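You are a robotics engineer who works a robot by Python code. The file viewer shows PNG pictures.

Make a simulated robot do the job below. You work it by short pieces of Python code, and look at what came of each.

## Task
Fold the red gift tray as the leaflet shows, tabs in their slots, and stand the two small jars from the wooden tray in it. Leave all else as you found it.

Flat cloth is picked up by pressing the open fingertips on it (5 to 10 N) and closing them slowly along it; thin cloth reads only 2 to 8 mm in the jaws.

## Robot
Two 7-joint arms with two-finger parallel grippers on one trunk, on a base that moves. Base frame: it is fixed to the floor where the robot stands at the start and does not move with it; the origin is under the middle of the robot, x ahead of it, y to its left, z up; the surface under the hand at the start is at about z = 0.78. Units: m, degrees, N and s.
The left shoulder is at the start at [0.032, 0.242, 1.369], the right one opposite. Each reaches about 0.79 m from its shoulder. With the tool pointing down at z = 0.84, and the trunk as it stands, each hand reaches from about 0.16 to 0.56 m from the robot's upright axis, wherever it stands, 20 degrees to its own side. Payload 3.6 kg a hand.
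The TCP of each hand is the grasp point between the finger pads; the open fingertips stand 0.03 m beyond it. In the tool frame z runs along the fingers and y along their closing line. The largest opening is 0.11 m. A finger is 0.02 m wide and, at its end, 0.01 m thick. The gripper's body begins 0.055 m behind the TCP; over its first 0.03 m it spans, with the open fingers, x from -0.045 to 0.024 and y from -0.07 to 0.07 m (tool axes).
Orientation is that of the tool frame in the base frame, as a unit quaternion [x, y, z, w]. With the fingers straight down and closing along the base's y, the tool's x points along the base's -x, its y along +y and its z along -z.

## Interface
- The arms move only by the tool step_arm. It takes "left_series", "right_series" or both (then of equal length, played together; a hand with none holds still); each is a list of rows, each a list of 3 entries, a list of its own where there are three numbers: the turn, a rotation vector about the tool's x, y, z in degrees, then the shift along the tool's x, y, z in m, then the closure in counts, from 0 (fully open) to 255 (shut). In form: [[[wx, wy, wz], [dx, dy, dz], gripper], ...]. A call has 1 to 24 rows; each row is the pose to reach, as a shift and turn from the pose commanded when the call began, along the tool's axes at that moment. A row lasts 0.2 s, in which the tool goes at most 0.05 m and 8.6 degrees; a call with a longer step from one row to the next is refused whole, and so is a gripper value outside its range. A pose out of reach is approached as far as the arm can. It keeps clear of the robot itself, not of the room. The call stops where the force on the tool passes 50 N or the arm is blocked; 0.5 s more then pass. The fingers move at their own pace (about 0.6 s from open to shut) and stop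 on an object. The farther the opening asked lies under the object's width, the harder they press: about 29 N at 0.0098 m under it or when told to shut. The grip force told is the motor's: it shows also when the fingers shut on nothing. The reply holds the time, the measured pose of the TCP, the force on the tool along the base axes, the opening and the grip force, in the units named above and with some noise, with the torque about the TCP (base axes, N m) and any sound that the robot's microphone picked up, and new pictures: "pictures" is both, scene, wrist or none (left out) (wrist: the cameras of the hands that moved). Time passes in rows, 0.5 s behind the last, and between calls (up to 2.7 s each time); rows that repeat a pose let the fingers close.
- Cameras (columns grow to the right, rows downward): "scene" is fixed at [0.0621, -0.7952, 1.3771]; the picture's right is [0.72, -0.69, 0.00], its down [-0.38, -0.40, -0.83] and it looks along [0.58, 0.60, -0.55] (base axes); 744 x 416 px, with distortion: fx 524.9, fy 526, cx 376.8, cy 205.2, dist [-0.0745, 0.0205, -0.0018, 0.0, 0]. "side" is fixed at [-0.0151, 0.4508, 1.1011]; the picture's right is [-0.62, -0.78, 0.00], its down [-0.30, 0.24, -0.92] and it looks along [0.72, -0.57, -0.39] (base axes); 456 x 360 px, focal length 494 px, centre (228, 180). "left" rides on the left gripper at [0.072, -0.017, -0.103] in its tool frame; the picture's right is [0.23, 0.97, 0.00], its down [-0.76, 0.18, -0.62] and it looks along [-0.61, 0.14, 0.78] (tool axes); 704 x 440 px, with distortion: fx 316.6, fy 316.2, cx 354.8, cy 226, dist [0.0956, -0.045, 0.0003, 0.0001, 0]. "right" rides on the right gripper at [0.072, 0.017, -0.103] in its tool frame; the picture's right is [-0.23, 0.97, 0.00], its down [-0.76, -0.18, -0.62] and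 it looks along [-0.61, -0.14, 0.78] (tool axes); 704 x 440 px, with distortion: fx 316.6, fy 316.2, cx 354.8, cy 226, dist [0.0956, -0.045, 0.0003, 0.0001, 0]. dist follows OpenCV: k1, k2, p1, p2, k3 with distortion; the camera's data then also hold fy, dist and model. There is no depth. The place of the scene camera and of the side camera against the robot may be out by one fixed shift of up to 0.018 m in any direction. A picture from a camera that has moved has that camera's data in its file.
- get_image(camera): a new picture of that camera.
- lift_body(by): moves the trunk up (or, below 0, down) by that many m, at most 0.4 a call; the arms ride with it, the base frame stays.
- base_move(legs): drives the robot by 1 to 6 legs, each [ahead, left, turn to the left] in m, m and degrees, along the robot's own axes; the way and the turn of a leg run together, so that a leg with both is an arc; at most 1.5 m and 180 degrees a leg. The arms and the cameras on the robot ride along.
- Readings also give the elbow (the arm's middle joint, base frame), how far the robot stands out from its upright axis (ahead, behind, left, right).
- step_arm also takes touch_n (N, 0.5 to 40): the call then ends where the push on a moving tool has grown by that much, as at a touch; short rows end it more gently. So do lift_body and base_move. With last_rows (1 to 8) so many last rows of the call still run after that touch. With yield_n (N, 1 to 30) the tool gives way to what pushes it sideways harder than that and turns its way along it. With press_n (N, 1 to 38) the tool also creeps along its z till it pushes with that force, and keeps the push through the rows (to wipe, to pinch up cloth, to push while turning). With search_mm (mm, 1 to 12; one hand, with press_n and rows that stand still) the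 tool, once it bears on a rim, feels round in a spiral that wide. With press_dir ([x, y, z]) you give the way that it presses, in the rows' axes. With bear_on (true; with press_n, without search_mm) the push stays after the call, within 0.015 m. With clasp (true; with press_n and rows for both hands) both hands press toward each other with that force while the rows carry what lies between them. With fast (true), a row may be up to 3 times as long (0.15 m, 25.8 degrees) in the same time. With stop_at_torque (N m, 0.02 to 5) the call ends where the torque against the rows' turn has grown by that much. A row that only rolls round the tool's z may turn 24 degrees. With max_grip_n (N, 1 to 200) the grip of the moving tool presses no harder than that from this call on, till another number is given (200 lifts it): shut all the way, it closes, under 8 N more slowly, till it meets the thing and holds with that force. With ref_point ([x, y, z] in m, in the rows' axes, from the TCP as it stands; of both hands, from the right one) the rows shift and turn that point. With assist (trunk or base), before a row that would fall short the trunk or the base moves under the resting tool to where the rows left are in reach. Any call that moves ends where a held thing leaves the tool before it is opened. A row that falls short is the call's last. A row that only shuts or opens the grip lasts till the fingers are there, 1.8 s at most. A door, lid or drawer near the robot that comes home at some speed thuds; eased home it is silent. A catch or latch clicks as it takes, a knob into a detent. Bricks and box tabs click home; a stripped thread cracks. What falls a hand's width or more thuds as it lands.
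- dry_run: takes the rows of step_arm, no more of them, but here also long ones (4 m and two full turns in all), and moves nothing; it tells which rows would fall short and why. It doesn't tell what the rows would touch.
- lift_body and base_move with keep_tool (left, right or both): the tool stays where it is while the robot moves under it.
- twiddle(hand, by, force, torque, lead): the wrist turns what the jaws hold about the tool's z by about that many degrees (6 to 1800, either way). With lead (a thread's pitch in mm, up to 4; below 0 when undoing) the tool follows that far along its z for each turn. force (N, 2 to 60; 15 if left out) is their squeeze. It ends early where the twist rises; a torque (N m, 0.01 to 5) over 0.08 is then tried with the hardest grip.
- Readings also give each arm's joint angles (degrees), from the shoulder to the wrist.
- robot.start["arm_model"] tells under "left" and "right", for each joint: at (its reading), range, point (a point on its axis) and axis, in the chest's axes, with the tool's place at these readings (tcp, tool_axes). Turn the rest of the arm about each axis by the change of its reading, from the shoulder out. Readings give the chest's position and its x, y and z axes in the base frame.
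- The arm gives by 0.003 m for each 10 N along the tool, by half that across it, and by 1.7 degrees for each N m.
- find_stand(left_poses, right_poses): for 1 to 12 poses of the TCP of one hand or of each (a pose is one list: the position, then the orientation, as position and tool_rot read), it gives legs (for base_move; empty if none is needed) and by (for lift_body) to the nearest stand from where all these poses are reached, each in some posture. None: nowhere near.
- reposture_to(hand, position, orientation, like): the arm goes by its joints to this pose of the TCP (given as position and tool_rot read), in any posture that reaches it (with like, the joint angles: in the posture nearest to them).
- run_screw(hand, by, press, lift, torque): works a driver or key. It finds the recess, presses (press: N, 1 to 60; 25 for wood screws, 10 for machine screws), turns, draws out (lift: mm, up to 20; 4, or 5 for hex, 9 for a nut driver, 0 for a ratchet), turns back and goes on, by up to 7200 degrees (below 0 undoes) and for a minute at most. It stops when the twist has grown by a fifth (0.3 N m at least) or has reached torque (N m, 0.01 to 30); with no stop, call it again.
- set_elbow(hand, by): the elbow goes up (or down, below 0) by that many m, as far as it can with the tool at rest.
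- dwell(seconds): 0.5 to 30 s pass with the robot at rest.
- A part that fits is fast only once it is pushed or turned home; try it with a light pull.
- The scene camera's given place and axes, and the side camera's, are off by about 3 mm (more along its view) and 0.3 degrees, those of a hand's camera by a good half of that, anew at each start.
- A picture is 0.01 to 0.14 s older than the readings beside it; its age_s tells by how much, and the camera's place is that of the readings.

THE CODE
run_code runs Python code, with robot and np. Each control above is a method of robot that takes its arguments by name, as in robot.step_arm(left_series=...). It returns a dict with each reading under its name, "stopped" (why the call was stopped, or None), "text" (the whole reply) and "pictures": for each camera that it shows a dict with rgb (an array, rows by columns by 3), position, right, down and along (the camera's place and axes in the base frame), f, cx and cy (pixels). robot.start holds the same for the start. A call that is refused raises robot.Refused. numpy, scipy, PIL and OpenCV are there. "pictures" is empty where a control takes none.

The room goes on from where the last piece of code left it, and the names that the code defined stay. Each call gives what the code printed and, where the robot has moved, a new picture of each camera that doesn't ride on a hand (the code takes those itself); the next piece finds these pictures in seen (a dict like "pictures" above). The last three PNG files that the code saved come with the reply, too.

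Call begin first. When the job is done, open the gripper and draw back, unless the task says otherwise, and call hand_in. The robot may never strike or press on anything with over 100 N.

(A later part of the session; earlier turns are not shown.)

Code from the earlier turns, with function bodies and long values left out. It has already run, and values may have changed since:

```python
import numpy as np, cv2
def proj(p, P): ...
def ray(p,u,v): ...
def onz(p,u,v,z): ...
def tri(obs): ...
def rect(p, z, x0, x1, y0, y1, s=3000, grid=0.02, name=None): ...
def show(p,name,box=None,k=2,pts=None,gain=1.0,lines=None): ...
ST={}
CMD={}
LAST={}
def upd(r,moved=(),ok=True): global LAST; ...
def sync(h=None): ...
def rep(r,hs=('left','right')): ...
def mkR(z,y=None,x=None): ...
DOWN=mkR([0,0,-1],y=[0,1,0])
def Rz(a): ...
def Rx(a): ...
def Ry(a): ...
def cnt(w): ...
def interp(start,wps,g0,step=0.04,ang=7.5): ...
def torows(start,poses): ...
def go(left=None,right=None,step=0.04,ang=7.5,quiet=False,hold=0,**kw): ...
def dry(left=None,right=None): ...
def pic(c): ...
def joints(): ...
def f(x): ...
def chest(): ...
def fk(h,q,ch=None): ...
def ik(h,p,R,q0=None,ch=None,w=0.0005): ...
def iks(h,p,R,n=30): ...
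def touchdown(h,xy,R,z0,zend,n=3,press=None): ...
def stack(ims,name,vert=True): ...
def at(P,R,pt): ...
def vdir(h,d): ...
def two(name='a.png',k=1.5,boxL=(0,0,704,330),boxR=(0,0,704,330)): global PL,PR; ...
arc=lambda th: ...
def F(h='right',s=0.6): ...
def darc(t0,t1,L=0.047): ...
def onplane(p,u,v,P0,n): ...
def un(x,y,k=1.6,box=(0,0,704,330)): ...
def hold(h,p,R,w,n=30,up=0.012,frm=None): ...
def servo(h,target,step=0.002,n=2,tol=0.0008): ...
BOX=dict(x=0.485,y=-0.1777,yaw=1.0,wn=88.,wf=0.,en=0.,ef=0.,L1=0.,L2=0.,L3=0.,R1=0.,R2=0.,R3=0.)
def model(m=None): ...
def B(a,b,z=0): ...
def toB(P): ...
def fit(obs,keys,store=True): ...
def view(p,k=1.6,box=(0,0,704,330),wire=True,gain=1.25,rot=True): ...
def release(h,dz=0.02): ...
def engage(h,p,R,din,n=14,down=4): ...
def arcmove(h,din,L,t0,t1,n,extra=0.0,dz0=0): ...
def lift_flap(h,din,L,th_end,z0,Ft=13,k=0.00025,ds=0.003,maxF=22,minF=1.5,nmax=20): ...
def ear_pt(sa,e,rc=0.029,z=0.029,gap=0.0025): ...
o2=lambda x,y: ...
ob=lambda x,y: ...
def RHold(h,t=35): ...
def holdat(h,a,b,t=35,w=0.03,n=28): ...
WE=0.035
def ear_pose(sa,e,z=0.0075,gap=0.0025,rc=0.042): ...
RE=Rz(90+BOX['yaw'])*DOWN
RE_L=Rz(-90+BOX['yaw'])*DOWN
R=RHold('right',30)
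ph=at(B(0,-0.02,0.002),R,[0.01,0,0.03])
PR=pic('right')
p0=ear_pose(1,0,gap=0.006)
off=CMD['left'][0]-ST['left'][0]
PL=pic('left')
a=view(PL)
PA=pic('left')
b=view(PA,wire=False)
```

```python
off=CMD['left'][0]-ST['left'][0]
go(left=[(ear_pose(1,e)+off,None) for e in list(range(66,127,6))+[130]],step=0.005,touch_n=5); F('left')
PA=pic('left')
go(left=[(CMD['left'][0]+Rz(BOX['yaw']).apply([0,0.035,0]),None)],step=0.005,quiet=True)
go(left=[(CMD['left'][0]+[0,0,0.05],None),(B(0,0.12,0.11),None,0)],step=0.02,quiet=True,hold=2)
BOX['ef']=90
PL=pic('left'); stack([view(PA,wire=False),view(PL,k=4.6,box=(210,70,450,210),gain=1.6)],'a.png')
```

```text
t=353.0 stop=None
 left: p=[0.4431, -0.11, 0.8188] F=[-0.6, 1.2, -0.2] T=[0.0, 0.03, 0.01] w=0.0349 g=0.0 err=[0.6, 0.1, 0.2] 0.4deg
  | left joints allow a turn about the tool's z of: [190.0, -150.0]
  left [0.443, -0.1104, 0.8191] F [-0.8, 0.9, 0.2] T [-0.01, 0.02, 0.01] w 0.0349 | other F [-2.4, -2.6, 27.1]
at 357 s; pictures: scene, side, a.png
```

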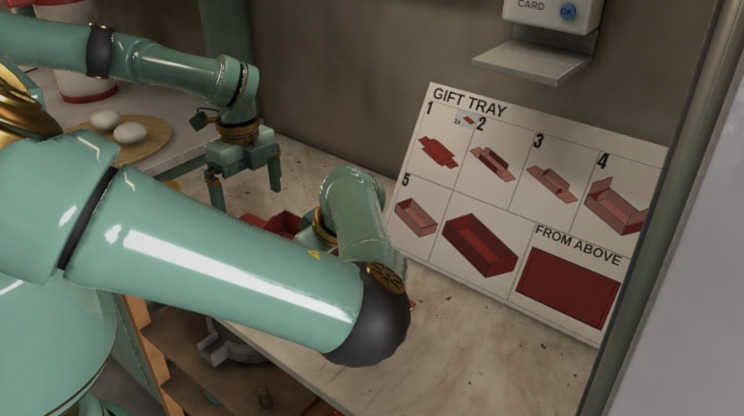

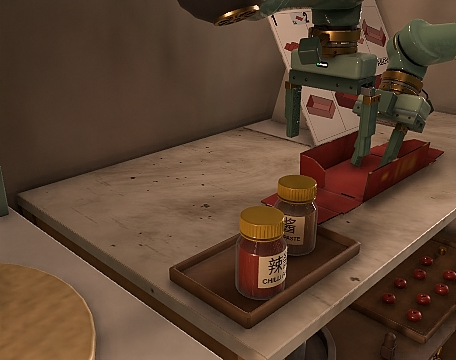

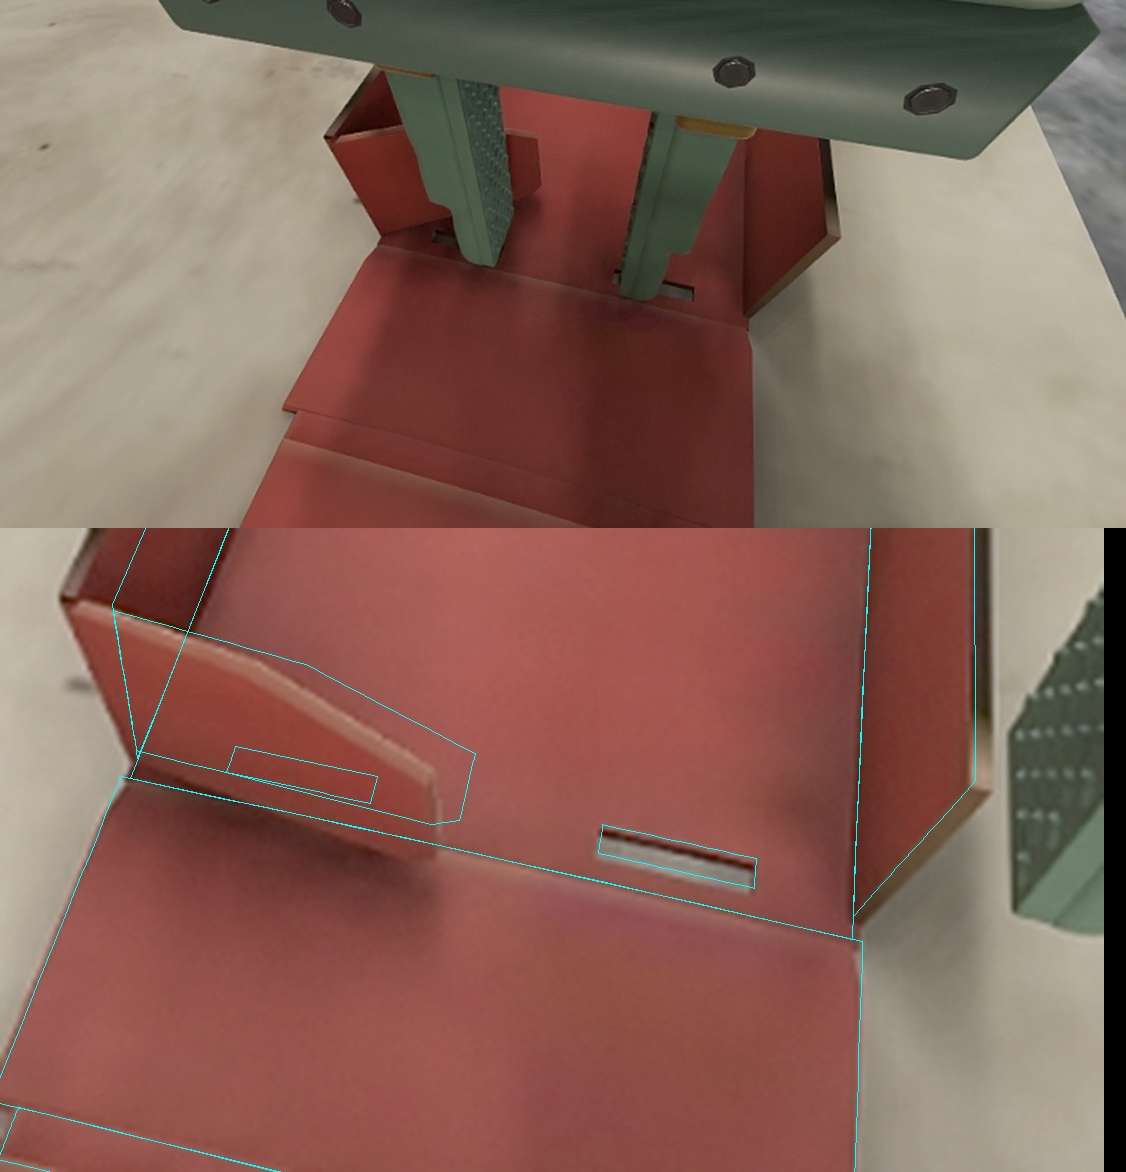

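```python
o4=lambda x,y:un(x,y-528,k=4.6,box=(210,70,450,210))
fit([(PL,'wfL1',o4(80,596)),(PL,'ef3',o4(434,769)),(PL,'wnL1',o4(972,782))],['wf','ef','wn'])
RD=Rz(BOX['yaw'])*DOWN
go(left=[(B(0.0,0.17,0.13),RD,0)],step=0.02,quiet=True,hold=2); sync('left'); joints()
PL=pic('left'); view(PL,k=2).save('a.png'); rect(PL,0.782,0.36,0.54,-0.12,0.10,s=5000,grid=0.01,name='b.png')
```

```text
{'wf': 88.3661, 'ef': 82.7189, 'wn': 84.995} res [1.2, -0.2, -1.3, -0.5, -0.1, 0.4]
L [78.6, 35.7, -90.3, 108.7, 104.2, -102.0, 113.2] [0.332, 0.2313, 1.1343] 
R [54.6, 30.2, -74.0, 87.2, 97.8, -70.6, -31.6] [0.2887, -0.5437, 1.0377] 
base [0.0178, -0.1659, -0.1] chest [0.053, -0.1678, 1.2224] [0.518, 0.284, 0.46, 0.448]
at 360 s; pictures: scene, side, a.png, b.png
```

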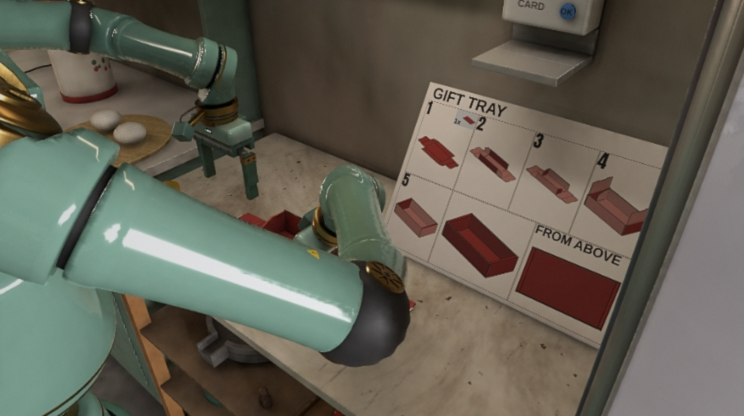

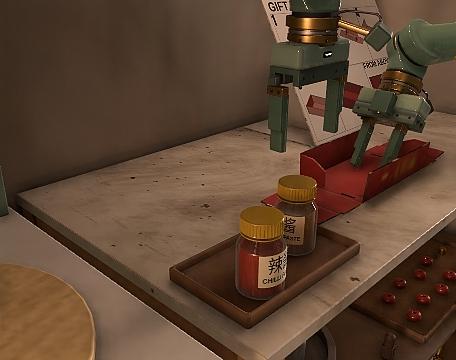

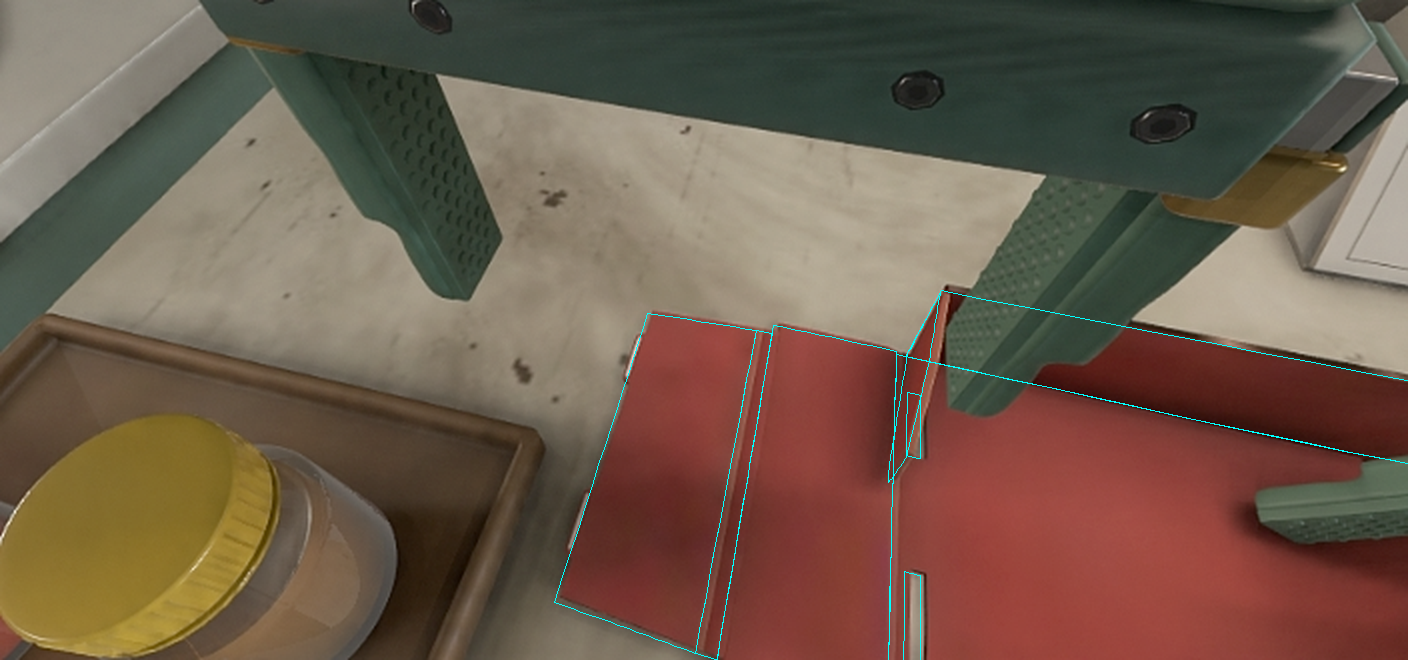

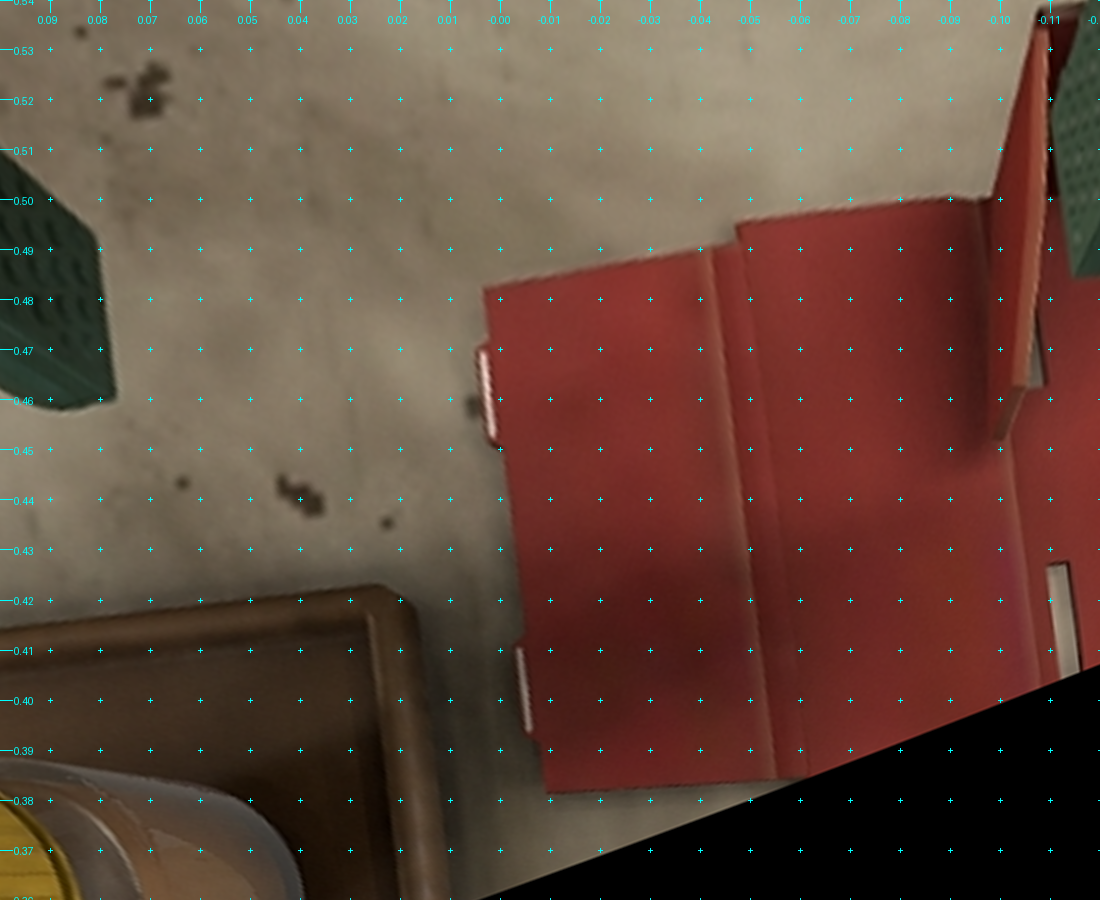

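```python
WN=0.075
RL3=Rz(BOX['yaw'])*Rx(-2.8)*DOWN
dinL=Rz(BOX['yaw']).apply([0,-1,0])
pl=at(B(0.004,0.2075,0),RL3,[0,WN/2,0.03])
go(left=[(pl+[0,0,0.06],RL3,cnt(WN))],step=0.02,quiet=True,hold=2); sync('left')
go(left=[(pl+[0,0,0.025],RL3)],step=0.01,quiet=True,hold=1); servo('left',pl+[0,0,0.014],step=0.004); sync('left')
engage('left',pl,RL3,dinL,n=6,down=5)
PA=pic('left')
z0=ST['left'][0][2]
ok=lift_flap('left',dinL,0.0995,14,z0,Ft=5.5,ds=0.004,minF=1.2,maxF=14)
PL=pic('left'); PR=pic('right'); stack([view(PA,wire=False),view(PL,wire=False)],'a.png')
```

```text
t=366.0 stop=stopped in row 8 (left hand): the force on the tool changed by as much as was asked; the commanded pose now lies on the row's line, as far along as the tool got
 left: p=[0.4402, -0.0323, 0.8118] F=[0.9, -0.6, -0.4] T=[-0.02, -0.03, 0.02] w=0.0752 g=0.1 err=[2.0, 0.1, 8.0] 0.2deg
  | left joints allow a turn about the tool's z of: [270.0, -70.0]
  | stopped in row 8 (left hand): the force on the tool changed by as much as was asked; the commanded pose now lies on the row's line, as far along as the tool got
  left [0.4407, -0.0326, 0.8113] F [-1.5, 1.0, 4.7] T [0.24, 0.06, -0.01] w 0.0754 | other F [-1.9, -1.5, 26.5]
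  left [0.4411, -0.0326, 0.812] F [-2.0, 4.8, 5.9] T [0.34, 0.12, 0.08] w 0.0758 | other F [-1.3, -2.8, 28.3]
2  left [0.441, -0.0355, 0.8141] F [-0.9, 0.3, 0.1] T [-0.02, 0.04, 0.0] w 0.0753 | other F [-2.7, -4.3, 27.5]
break
at 372 s; pictures: scene, side, a.png
```

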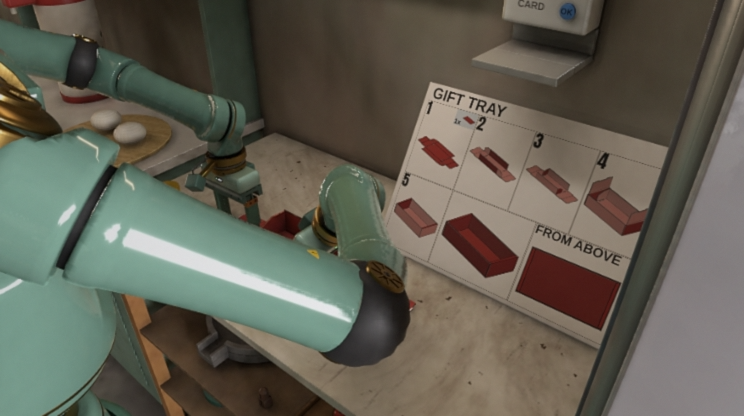

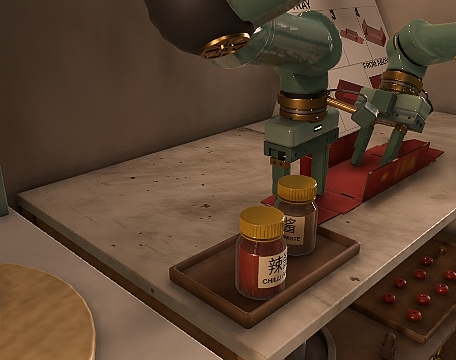

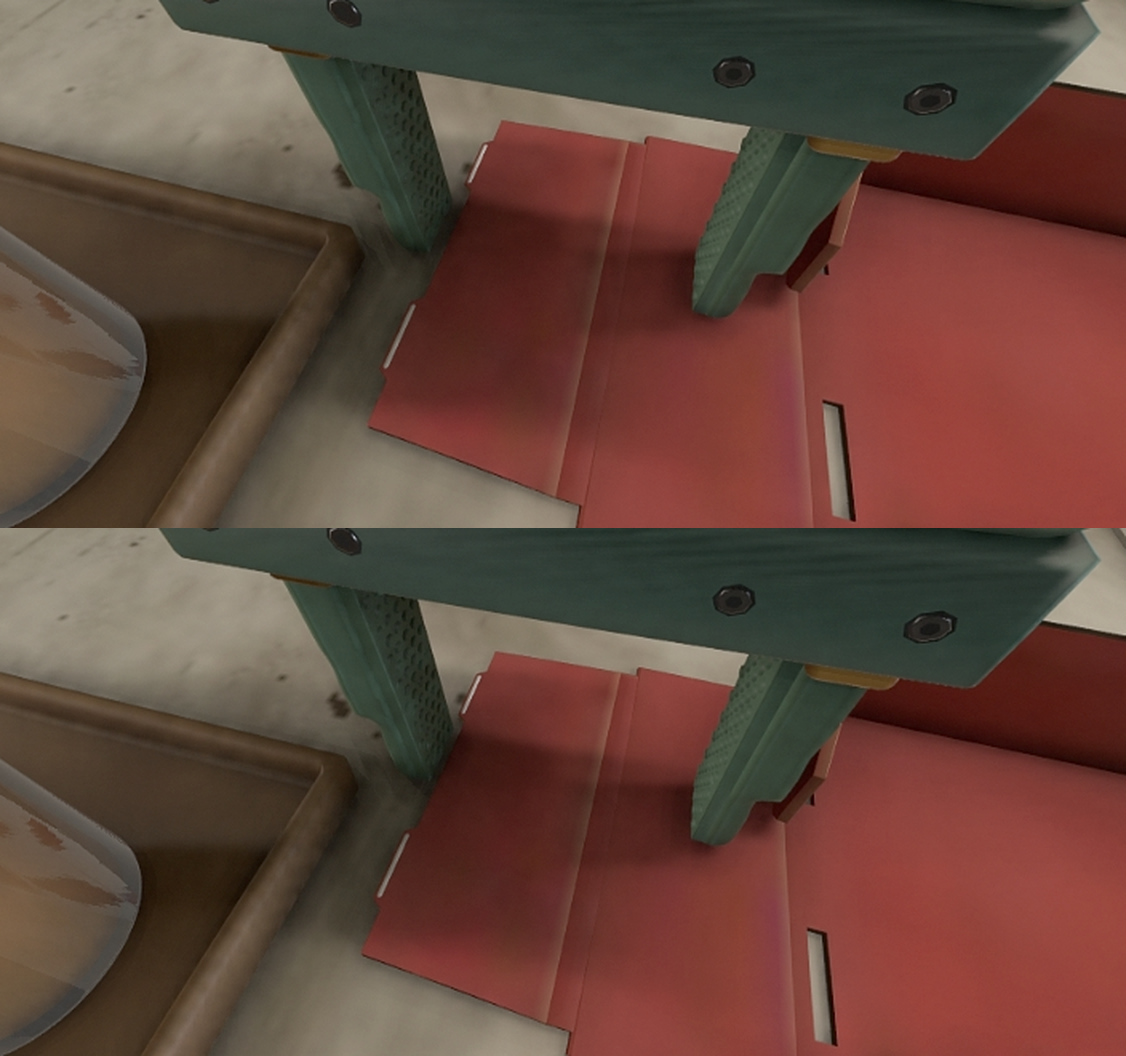

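```python
sync('left')
go(left=[(CMD['left'][0]-dinL*0.001+[0,0,0.004],None)],quiet=True)
go(left=[(CMD['left'][0]+[0,0,-0.014],None)],step=0.0015,touch_n=2.5,quiet=True)
go(left=[(None,None)],hold=3,press_n=2,quiet=True); F('left')
go(left=[(None,None)],hold=10,press_n=8,press_dir=vdir('left',dinL),quiet=True); F('left')
PA=pic('left')
z0=ST['left'][0][2]
ok=lift_flap('left',dinL,0.0995,14,z0,Ft=5.5,ds=0.003,minF=1.2,maxF=14)
PL=pic('left'); stack([view(PA,wire=False),view(PL,wire=False)],'a.png')
```

```text
t=374.0 stop=stopped in row 6 (left hand): the force on the tool changed by as much as was asked; the commanded pose now lies on the row's line, as far along as the tool got
 left: p=[0.4403, -0.0348, 0.8113] F=[-2.1, -0.2, 2.8] T=[0.14, 0.07, 0.07] w=0.0753 g=0.0 err=[-0.6, -0.3, 7.2] 0.0deg
  | left joints allow a turn about the tool's z of: [270.0, -70.0]
  | stopped in row 6 (left hand): the force on the tool changed by as much as was asked; the commanded pose now lies on the row's line, as far along as the tool got
  left [0.4406, -0.0351, 0.8111] F [-1.4, 0.3, 3.4] T [0.15, 0.08, 0.11] w 0.0753 | other F [-0.4, -3.2, 27.9]
  left [0.4412, -0.0389, 0.8119] F [-2.8, 7.5, 4.0] T [0.39, 0.09, 0.06] w 0.0763 | other F [-1.5, -3.9, 28.7]
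2  left [0.4406, -0.039, 0.8125] F [-4.0, 6.7, 0.0] T [0.22, 0.06, 0.06] w 0.0763 | other F [-1.1, -4.2, 28.3]
2  left [0.4401, -0.038, 0.8156] F [-1.9, 5.9, -0.2] T [0.17, 0.07, -0.02] w 0.0762 | other F [-1.3, -4.4, 28.8]
4  left [0.4409, -0.0385, 0.8185] F [-2.2, 6.1, 0.5] T [0.18, 0.07, 0.03] w 0.0762 | other F [-1.1, -3.8, 29.5]
6  left [0.4406, -0.0379, 0.8212] F [-1.5, 4.1, 0.9] T [0.12, 0.08, -0.03] w 0.0757 | other F [-1.7, -4.6, 29.6]
7  left [0.4417, -0.0396, 0.8252] F [-1.0, 4.0, 0.7] T [0.15, -0.01, -0.01] w 0.0757 | other F [-1.9, -4.6, 29.0]
9  left [0.4409, -0.0385, 0.8274] F [0.0, 4.9, 0.0] T [0.16, 0.0, 0.0] w 0.0757 | other F [-1.5, -3.3, 29.0]
11  left [0.4414, -0.0414, 0.8304] F [0.6, 5.4, 1.2] T [0.24, 0.02, -0.03] w 0.0758 | other F [-0.8, -4.4, 29.0]
12  left [0.4407, -0.0397, 0.8345] F [-1.0, 6.2, 1.3] T [0.22, 0.04, -0.01] w 0.0757 | other F [-2.4, -3.1, 28.5]
15  left [0.4426, -0.0419, 0.8373] F [-0.1, 4.6, 0.6] T [0.16, -0.02, -0.05] w 0.0759 | other F [-1.6, -4.7, 28.5]
at 389 s; pictures: scene, side, a.png
```

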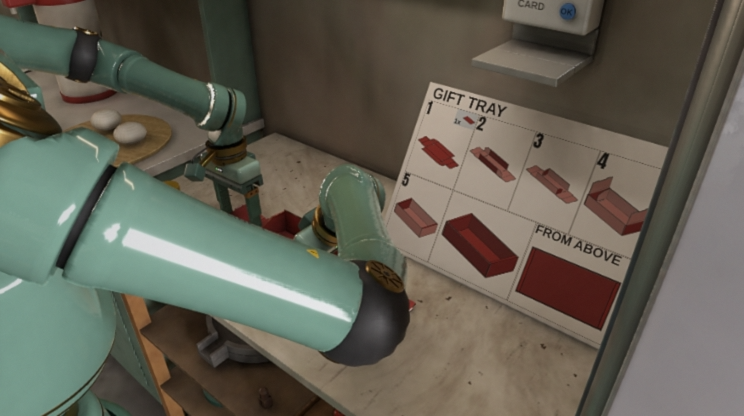

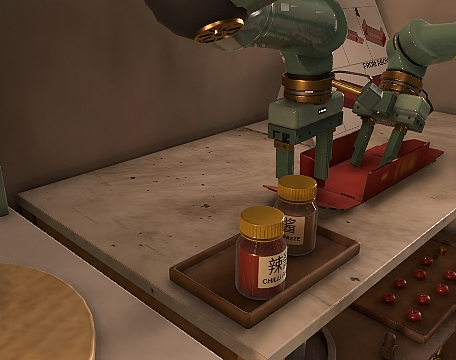

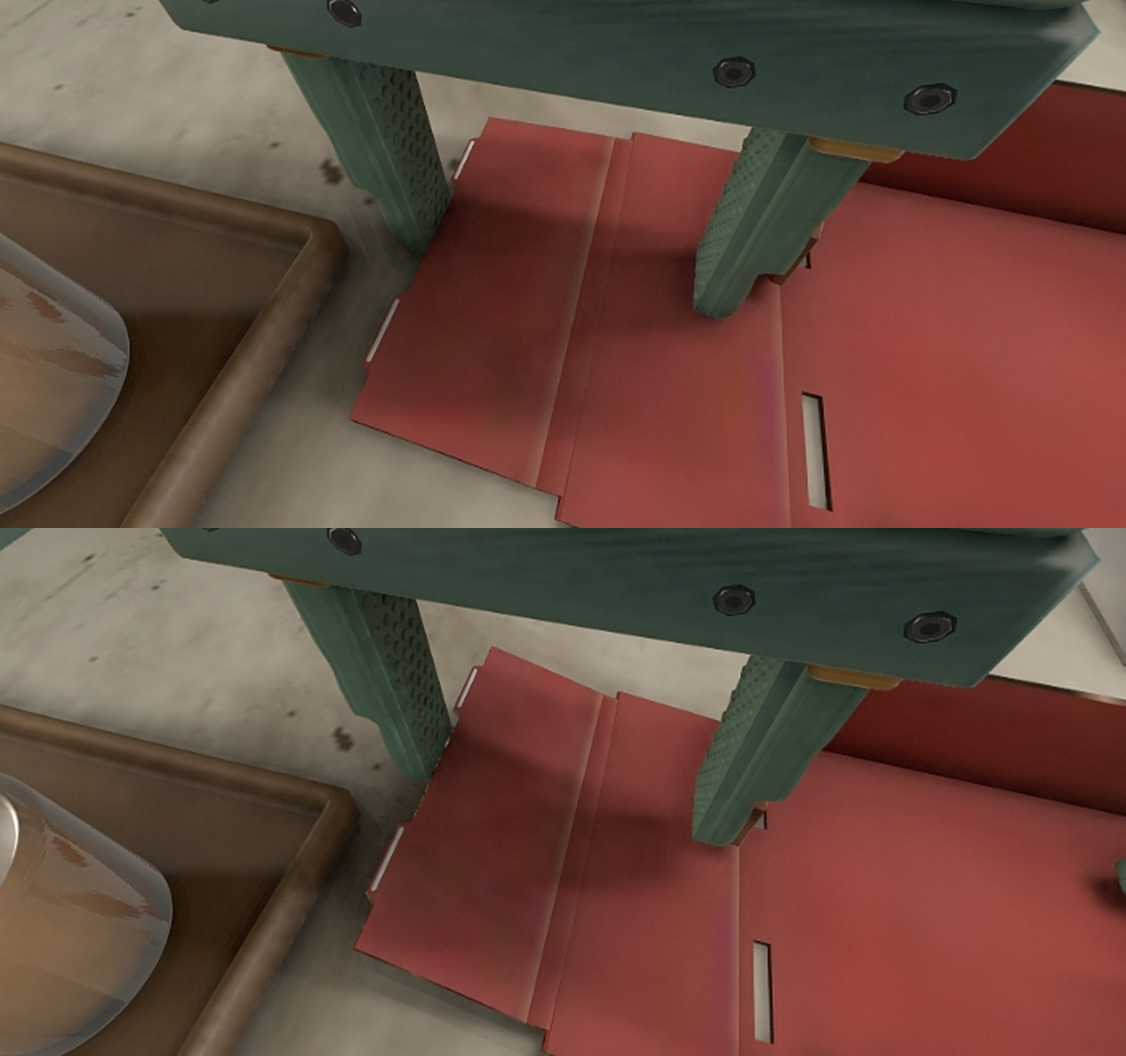

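```python
ok=lift_flap('left',dinL,0.097,44,z0,Ft=4,ds=0.005,minF=1.0,maxF=12)
PL=pic('left'); PR=pic('right'); stack([view(PL,wire=False),view(PR,wire=False)],'a.png')
```

```text
18  left [0.4423, -0.0432, 0.8424] F [-0.5, 3.5, 0.5] T [0.11, 0.08, 0.02] w 0.0754 | other F [-1.6, -3.7, 28.2]
21  left [0.4423, -0.0473, 0.8479] F [0.1, 0.3, -0.2] T [0.02, 0.0, 0.01] w 0.0751 | other F [-1.1, -3.4, 29.7]
break
at 392 s; pictures: scene, side, a.png
```

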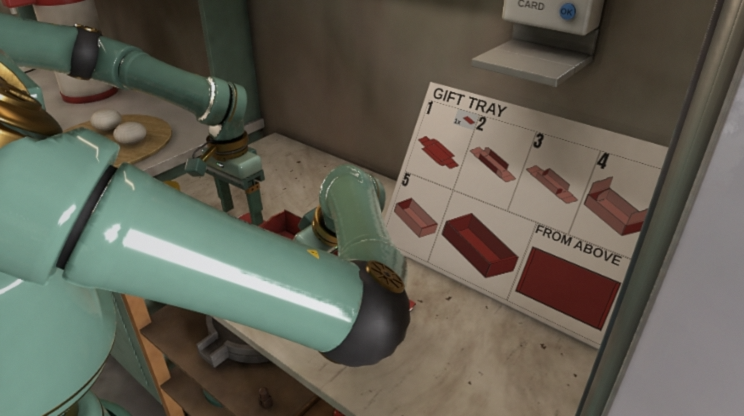

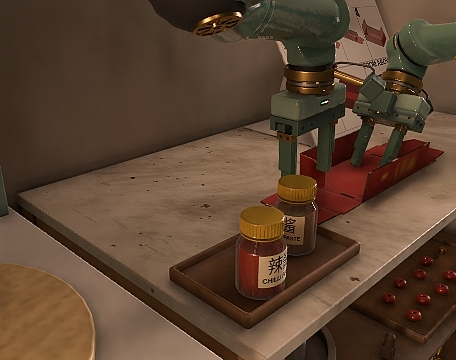

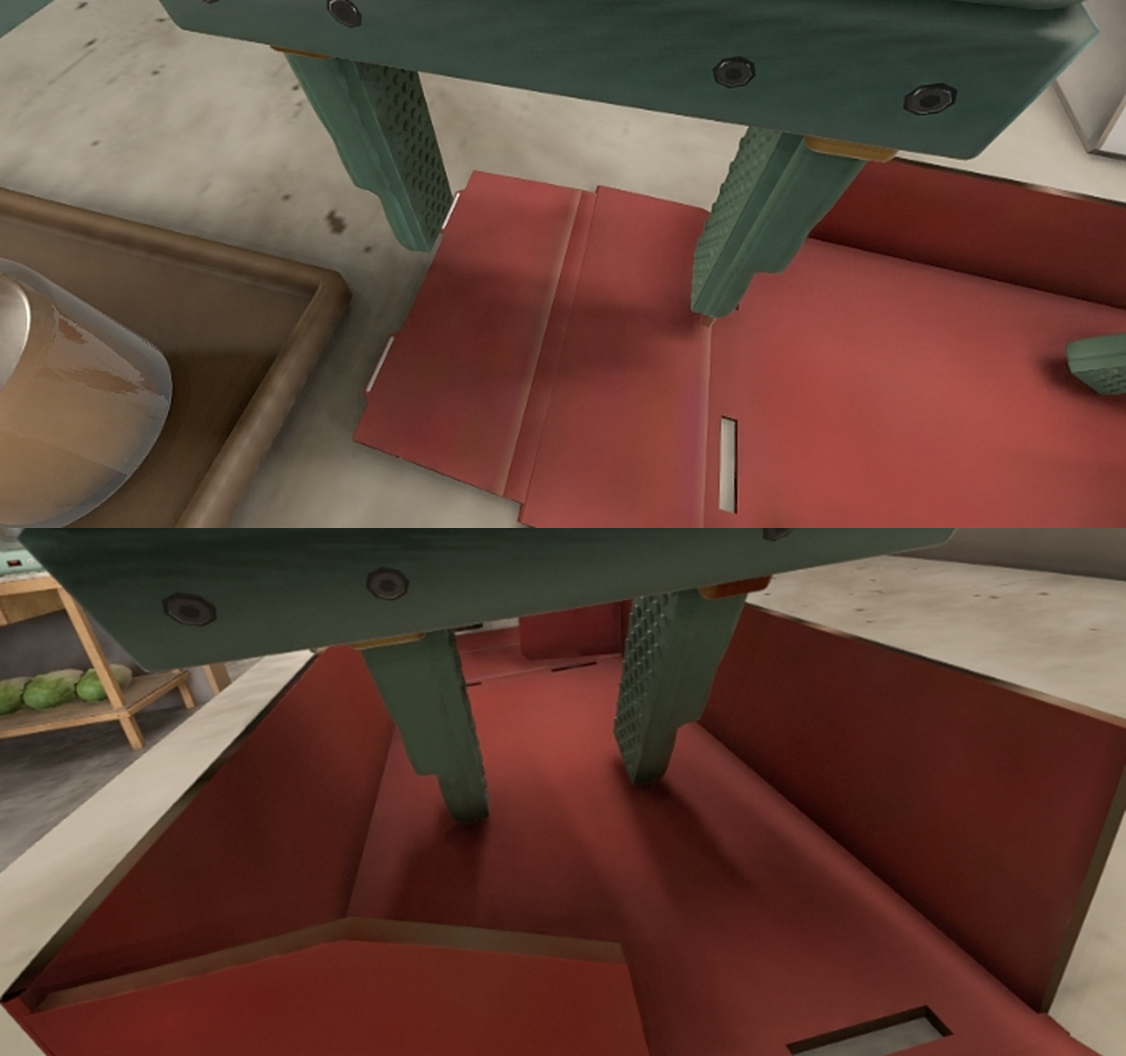

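```python
def engage2(h,p,R,din,n=9):
    sync(h)
    go(**{h:[(p+[0,0,0.025],R)]},step=0.01,quiet=True,hold=1); servo(h,p+[0,0,0.010],step=0.004); sync(h)
    go(**{h:[(CMD[h][0]+[0,0,-0.018],None)]},step=0.0015,touch_n=2.5,quiet=True)
    go(**{h:[(None,None)]},hold=3,press_n=2,quiet=True); F(h)
    go(**{h:[(None,None)]},hold=11,press_n=n,press_dir=vdir(h,din),quiet=True); F(h)
def lift_end(h,din,L,z0,zend,Ft=7,ds=0.003,k=0.0004,maxF=15):
    din=np.array(din,float)
    for i in range(30):
        z=ST[h][0][2]-z0
        if z>=zend: return True
        f_=np.array(LAST[h+'_force']); Fh=-f_@din
        corr=np.clip((Ft-Fh)*k,-0.0006,0.002)
        a0=np.arcsin(max(0,z)/L); d=din*(ds*np.tan(a0+ds/L/2)*1.15+corr)+[0,0,ds]
        go(**{h:[(CMD[h][0]+d,None)]},step=0.002,quiet=True)
        print(f'{(z+ds)*1000:.0f}',end=''); r=F(h,0.5); f_=np.array(r[h+'_force'])
        if np.linalg.norm(f_)>maxF or np.linalg.norm(f_)<1.2: print('break'); return False
pl=at(B(0.003,0.2060,0),RL3,[0,WN/2,0.03])
engage2('left',pl,RL3,dinL,n=10)
z0=ST['left'][0][2]
ok=lift_end('left',dinL,0.097,z0,0.036,Ft=7.5)
PL=pic('left'); view(PL,wire=False).save('a.png')
```

```text
t=396.9 stop=stopped in row 8 (left hand): the force on the tool changed by as much as was asked; the commanded pose now lies on the row's line, as far along as the tool got
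 left: p=[0.4372, -0.0337, 0.8117] F=[-0.5, -0.4, 0.7] T=[-0.01, 0.0, -0.01] w=0.0751 g=0.0 err=[0.1, 1.4, 7.3] 0.0deg
  | left joints allow a turn about the tool's z of: [270.0, -70.0]
  | stopped in row 8 (left hand): the force on the tool changed by as much as was asked; the commanded pose now lies on the row's line, as far along as the tool got
  left [0.437, -0.0334, 0.8116] F [0.3, -1.8, 1.0] T [0.0, -0.02, -0.03] w 0.0747 | other F [-0.6, -2.6, 28.6]
  left [0.438, -0.0396, 0.8116] F [-4.3, 10.2, 5.9] T [0.27, 0.12, 0.04] w 0.0764 | other F [-1.0, -3.6, 28.2]
3  left [0.4376, -0.0387, 0.8136] F [-3.5, 9.7, -0.3] T [0.29, 0.11, 0.03] w 0.0767 | other F [-0.7, -4.8, 28.5]
5  left [0.4373, -0.0401, 0.8156] F [-0.3, 9.4, -0.7] T [0.23, 0.04, -0.04] w 0.0767 | other F [-1.6, -4.1, 28.5]
7  left [0.4372, -0.0403, 0.8198] F [-3.7, 7.5, 0.7] T [0.27, 0.07, 0.06] w 0.0764 | other F [0.3, -3.5, 28.9]
11  left [0.4377, -0.0396, 0.8231] F [-0.2, 6.1, -0.4] T [0.21, 0.03, -0.01] w 0.0764 | other F [-0.7, -4.5, 27.9]
15  left [0.4365, -0.0402, 0.8258] F [-2.0, 7.0, 0.9] T [0.3, 0.08, 0.0] w 0.0761 | other F [-1.4, -4.4, 28.7]
17  left [0.4377, -0.0417, 0.8299] F [-0.9, 7.8, 1.4] T [0.28, 0.04, -0.04] w 0.0761 | other F [-0.2, -3.7, 28.5]
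21  left [0.4372, -0.0419, 0.8324] F [-1.6, 6.5, 1.8] T [0.27, 0.01, -0.02] w 0.0762 | other F [-1.7, -5.2, 28.9]
24  left [0.437, -0.0431, 0.8353] F [-3.9, 7.7, 1.5] T [0.25, 0.11, 0.05] w 0.0762 | other F [-0.1, -5.6, 29.8]
27  left [0.4368, -0.044, 0.8386] F [-1.3, 5.3, 1.8] T [0.22, 0.09, 0.01] w 0.076 | other F [-0.7, -4.1, 28.0]
30  left [0.4376, -0.0451, 0.8398] F [-1.4, 6.3, 0.4] T [0.24, 0.06, -0.02] w 0.0762 | other F [-1.1, -4.3, 28.2]
31  left [0.4396, -0.0475, 0.8437] F [-0.5, 6.0, 1.3] T [0.26, -0.02, -0.01] w 0.076 | other F [-0.5, -4.4, 27.5]
35  left [0.4395, -0.0492, 0.8469] F [-1.7, 5.3, 1.6] T [0.23, 0.05, 0.02] w 0.076 | other F [-0.4, -4.1, 28.1]
38  left [0.4396, -0.0531, 0.8489] F [-0.2, -0.7, 0.7] T [-0.01, 0.01, -0.02] w 0.075 | other F [-1.8, -2.8, 29.0]
break
at 417 s; pictures: scene, side, a.png
```

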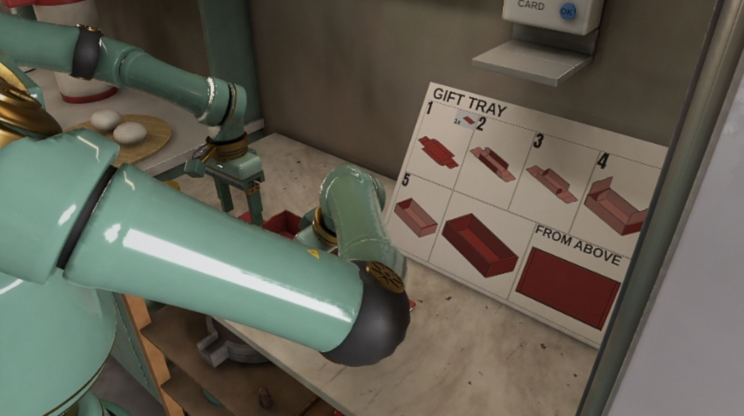

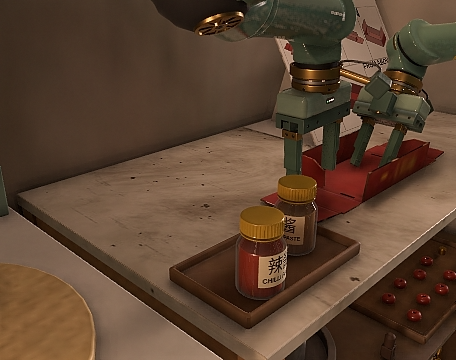

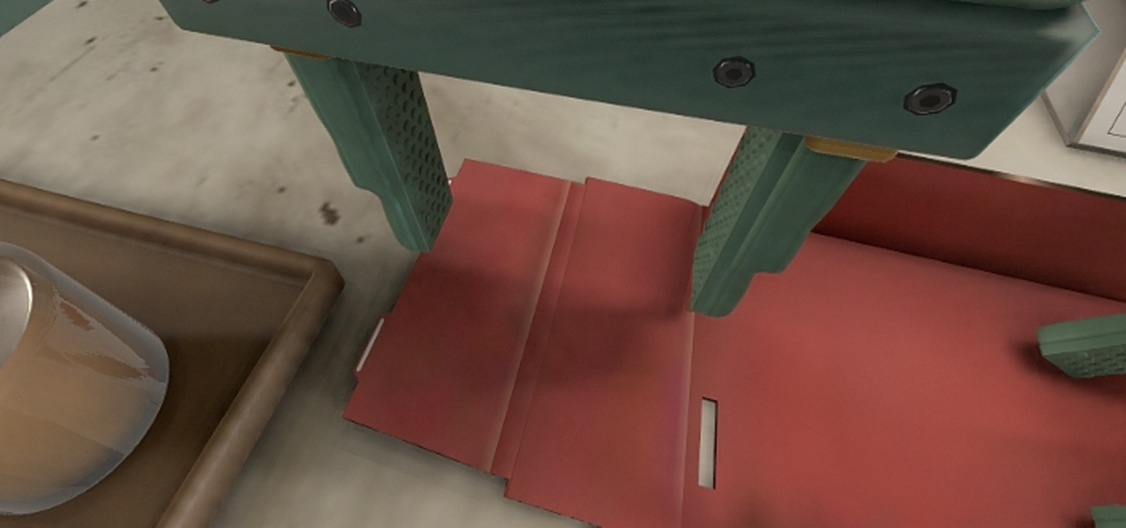

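```python
fit([(PL,'snLoi',un(702,398)),(PL,'snLii',un(717,399))][:0]+[(PL,'snLio',un(702,398)),(PL,'snLii',un(717,399)),(PL,'snLoo',un(699,485)),(PL,'snLoi',un(716,489))],['x','y'])
fit([(PL,'L1f1',un(586,177)),(PL,'L1n1',un(505,496)),(PL,'L3f1',un(464,159)),(PL,'L3n1',un(343,417))],['L1','L2'])
P,_=model(); print(P['L3f1'],P['L3n1'],toB(P['L3f1']))
view(PL).save('a.png')
```

```text
{'x': 0.4589, 'y': -0.2037} res [-0.1, 0.7, -0.2, -1.3, 0.1, 0.5, 0.2, -0.1]
{'L1': 0.2257, 'L2': 3.942} res [0.8, 0.2, 0.1, -1.0, 0.8, 0.7, 1.7, -3.3]
[0.48291833 0.00409243 0.78593386] [ 0.38179521 -0.00925354  0.78593386] [0.051      0.20286344 0.00593386]
at 417 s; pictures: a.png
```

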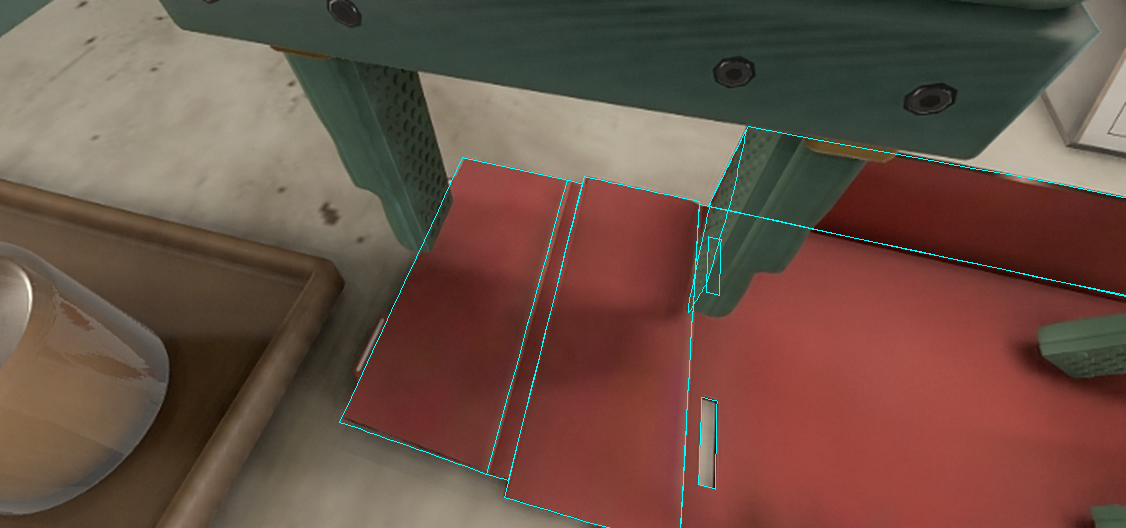

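```python
WN=0.055; RL3=Rz(BOX['yaw'])*Rx(-5)*DOWN
sync('left')
pl=at(B(0.003,0.2075,0),RL3,[0,WN/2,0.03])
go(left=[(CMD['left'][0]+[0,0,0.015],None),(pl+[0,0,0.05],RL3,cnt(WN))],step=0.01,quiet=True,hold=1)
engage2('left',pl+[0,0,0.0005],RL3,dinL,n=7)
z0=ST['left'][0][2]-0.003
PA=pic('left')
ok=lift_end('left',dinL,0.097,z0,0.06,Ft=4.5,ds=0.004)
PL=pic('left'); stack([view(PA,wire=False),view(PL,wire=False)],'a.png')
```

```text
t=423.9 stop=stopped in row 8 (left hand): the force on the tool changed by as much as was asked; the commanded pose now lies on the row's line, as far along as the tool got
 left: p=[0.4351, -0.0234, 0.8146] F=[1.0, 0.3, 0.5] T=[0.02, -0.01, -0.02] w=0.0549 g=0.1 err=[-0.9, -0.2, 9.0] 0.1deg
  | left joints allow a turn about the tool's z of: [270.0, -70.0]
  | stopped in row 8 (left hand): the force on the tool changed by as much as was asked; the commanded pose now lies on the row's line, as far along as the tool got
  left [0.4349, -0.0233, 0.8145] F [1.2, -1.4, 3.7] T [0.1, 0.01, 0.05] w 0.0547 | other F [-0.1, -3.1, 27.9]
  left [0.4352, -0.0283, 0.8126] F [-2.0, 5.9, 3.1] T [0.3, 0.11, 0.01] w 0.0562 | other F [0.0, -4.1, 28.6]
7  left [0.4359, -0.0276, 0.8147] F [-2.6, 4.2, -0.3] T [0.15, 0.06, 0.07] w 0.0558 | other F [0.1, -3.0, 29.3]
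9  left [0.4363, -0.0282, 0.819] F [-3.2, 5.0, 0.1] T [0.18, 0.1, 0.08] w 0.0558 | other F [-0.5, -3.5, 28.2]
13  left [0.4366, -0.0278, 0.8233] F [-3.9, 4.0, 0.4] T [0.15, 0.1, 0.03] w 0.0557 | other F [0.1, -4.1, 27.4]
18  left [0.4369, -0.0302, 0.8283] F [-0.9, 5.0, 0.9] T [0.15, 0.07, 0.01] w 0.0559 | other F [-0.5, -3.1, 27.8]
23  left [0.4364, -0.0317, 0.8331] F [-1.2, 3.9, -0.2] T [0.14, 0.06, 0.02] w 0.0555 | other F [-1.0, -3.9, 29.0]
27  left [0.4374, -0.0331, 0.8366] F [-0.3, 3.9, 1.2] T [0.19, 0.04, -0.01] w 0.0557 | other F [-0.6, -3.9, 28.4]
31  left [0.4376, -0.0329, 0.8399] F [-0.7, 4.2, 0.3] T [0.14, 0.03, 0.0] w 0.0556 | other F [-0.2, -3.5, 29.4]
34  left [0.4349, -0.0359, 0.8443] F [0.5, 4.0, 1.0] T [0.12, 0.0, -0.01] w 0.0557 | other F [-0.9, -3.9, 28.7]
39  left [0.4363, -0.0382, 0.8489] F [-1.3, 3.7, 0.9] T [0.12, 0.04, 0.02] w 0.0557 | other F [-0.5, -3.3, 28.0]
43  left [0.4383, -0.0398, 0.852] F [1.1, 3.2, 1.3] T [0.11, -0.01, -0.07] w 0.0557 | other F [-1.2, -3.6, 28.5]
46  left [0.4382, -0.0434, 0.8545] F [-1.3, 4.3, 1.4] T [0.13, 0.08, -0.01] w 0.0557 | other F [-0.9, -3.6, 29.0]
49  left [0.4385, -0.0451, 0.8606] F [-2.0, 1.5, 0.1] T [0.06, 0.05, 0.0] w 0.0552 | other F [0.0, -3.3, 28.2]
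55  left [0.4393, -0.0486, 0.864] F [-1.5, 2.3, 0.1] T [0.07, 0.04, 0.01] w 0.0555 | other F [-0.1, -3.5, 28.1]
58  left [0.4399, -0.0547, 0.87] F [0.0, 2.1, 0.4] T [0.04, -0.04, -0.02] w 0.0552 | other F [-0.6, -3.8, 29.0]
at 448 s; pictures: scene, side, a.png
```

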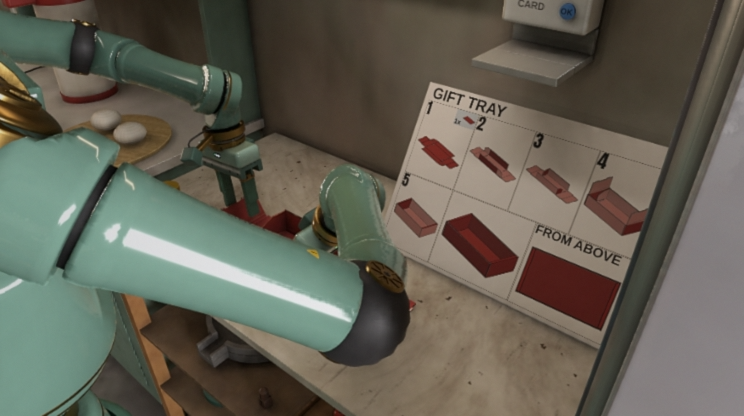

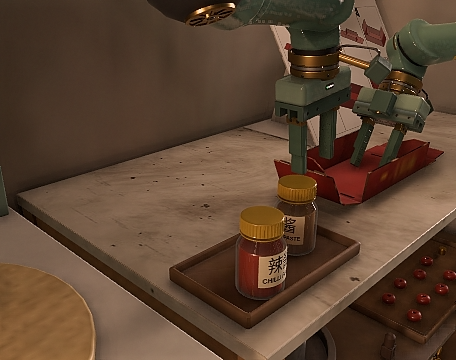

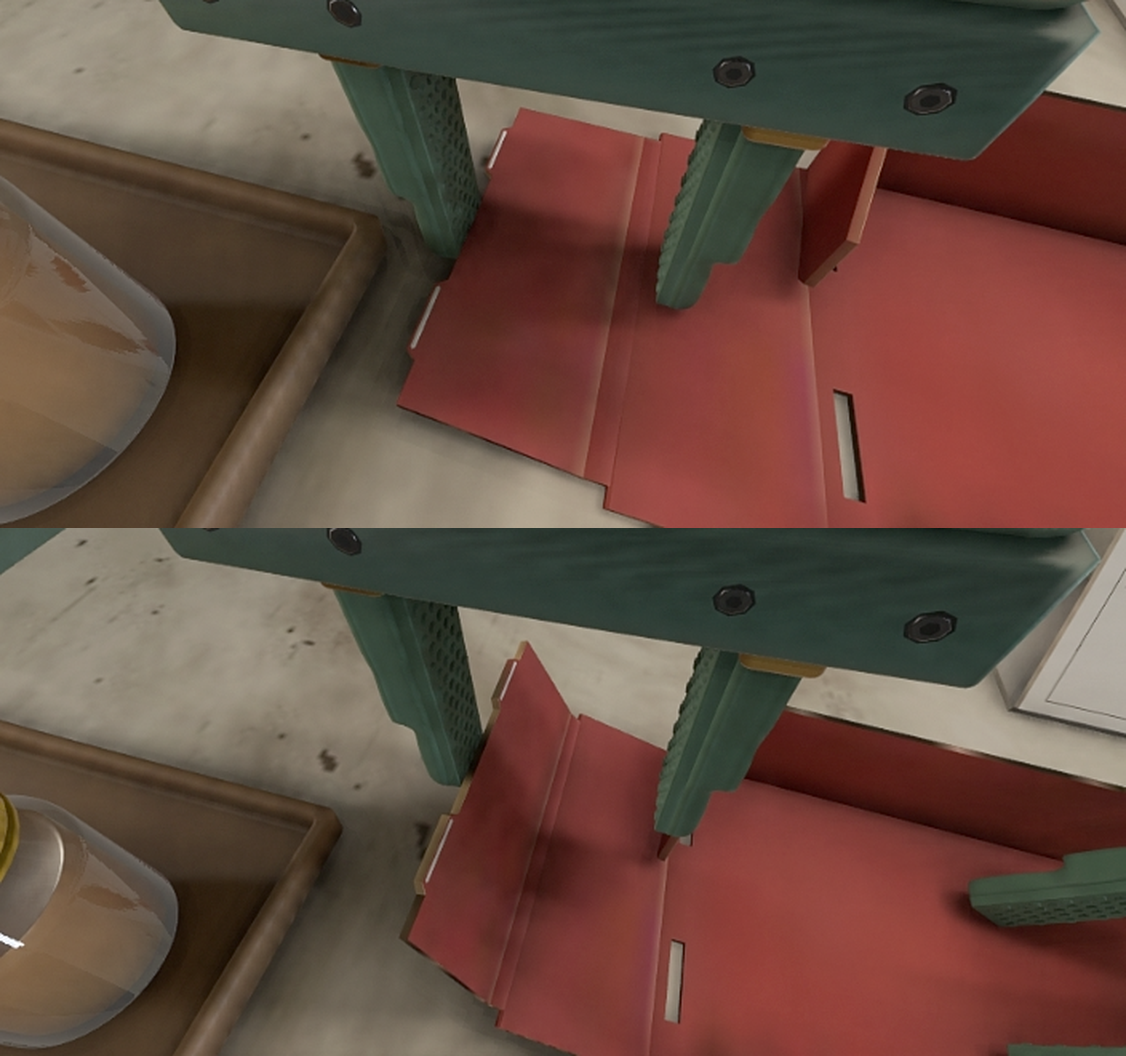

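```python
def padpose(h,R,w,a,b,z,side):  # side=+1: finger at tool +y
    return at(B(a,b,z),R,[0,side*w/2,0.03])
def padnow(h,side):
    p,R=ST[h]; return toB(p+R.apply([0,side*LAST[h+'_grip_width']/2,0.03]))
print(padnow('left',1))
off=CMD['left'][0]-ST['left'][0]
R=CMD['left'][1]
path=[(0.165,0.063),(0.150,0.064),(0.138,0.056),(0.128,0.045)]
go(left=[(padpose('left',R,WN,0.003,b,z,1)+off,None) for b,z in path],step=0.003,touch_n=6); F('left'); print(padnow('left',1))
PL=pic('left'); PR=pic('right'); stack([view(PL,wire=False),view(PR,wire=False)],'a.png')
```

```text
[0.00074634 0.17492111 0.05758287]
t=452.6 stop=None
 left: p=[0.4488, -0.1008, 0.8572] F=[0.1, 1.2, 1.6] T=[0.07, -0.01, 0.01] w=0.0552 g=0.4 err=[1.9, -1.6, 1.4] 0.5deg
  | left joints allow a turn about the tool's z of: [280.0, -60.0]
  left [0.4485, -0.101, 0.8571] F [0.3, 0.9, 1.4] T [0.06, 0.03, 0.0] w 0.0552 | other F [-0.5, -2.8, 27.8]
[0.00321846 0.12795846 0.04473221]
at 453 s; pictures: scene, side, a.png
```

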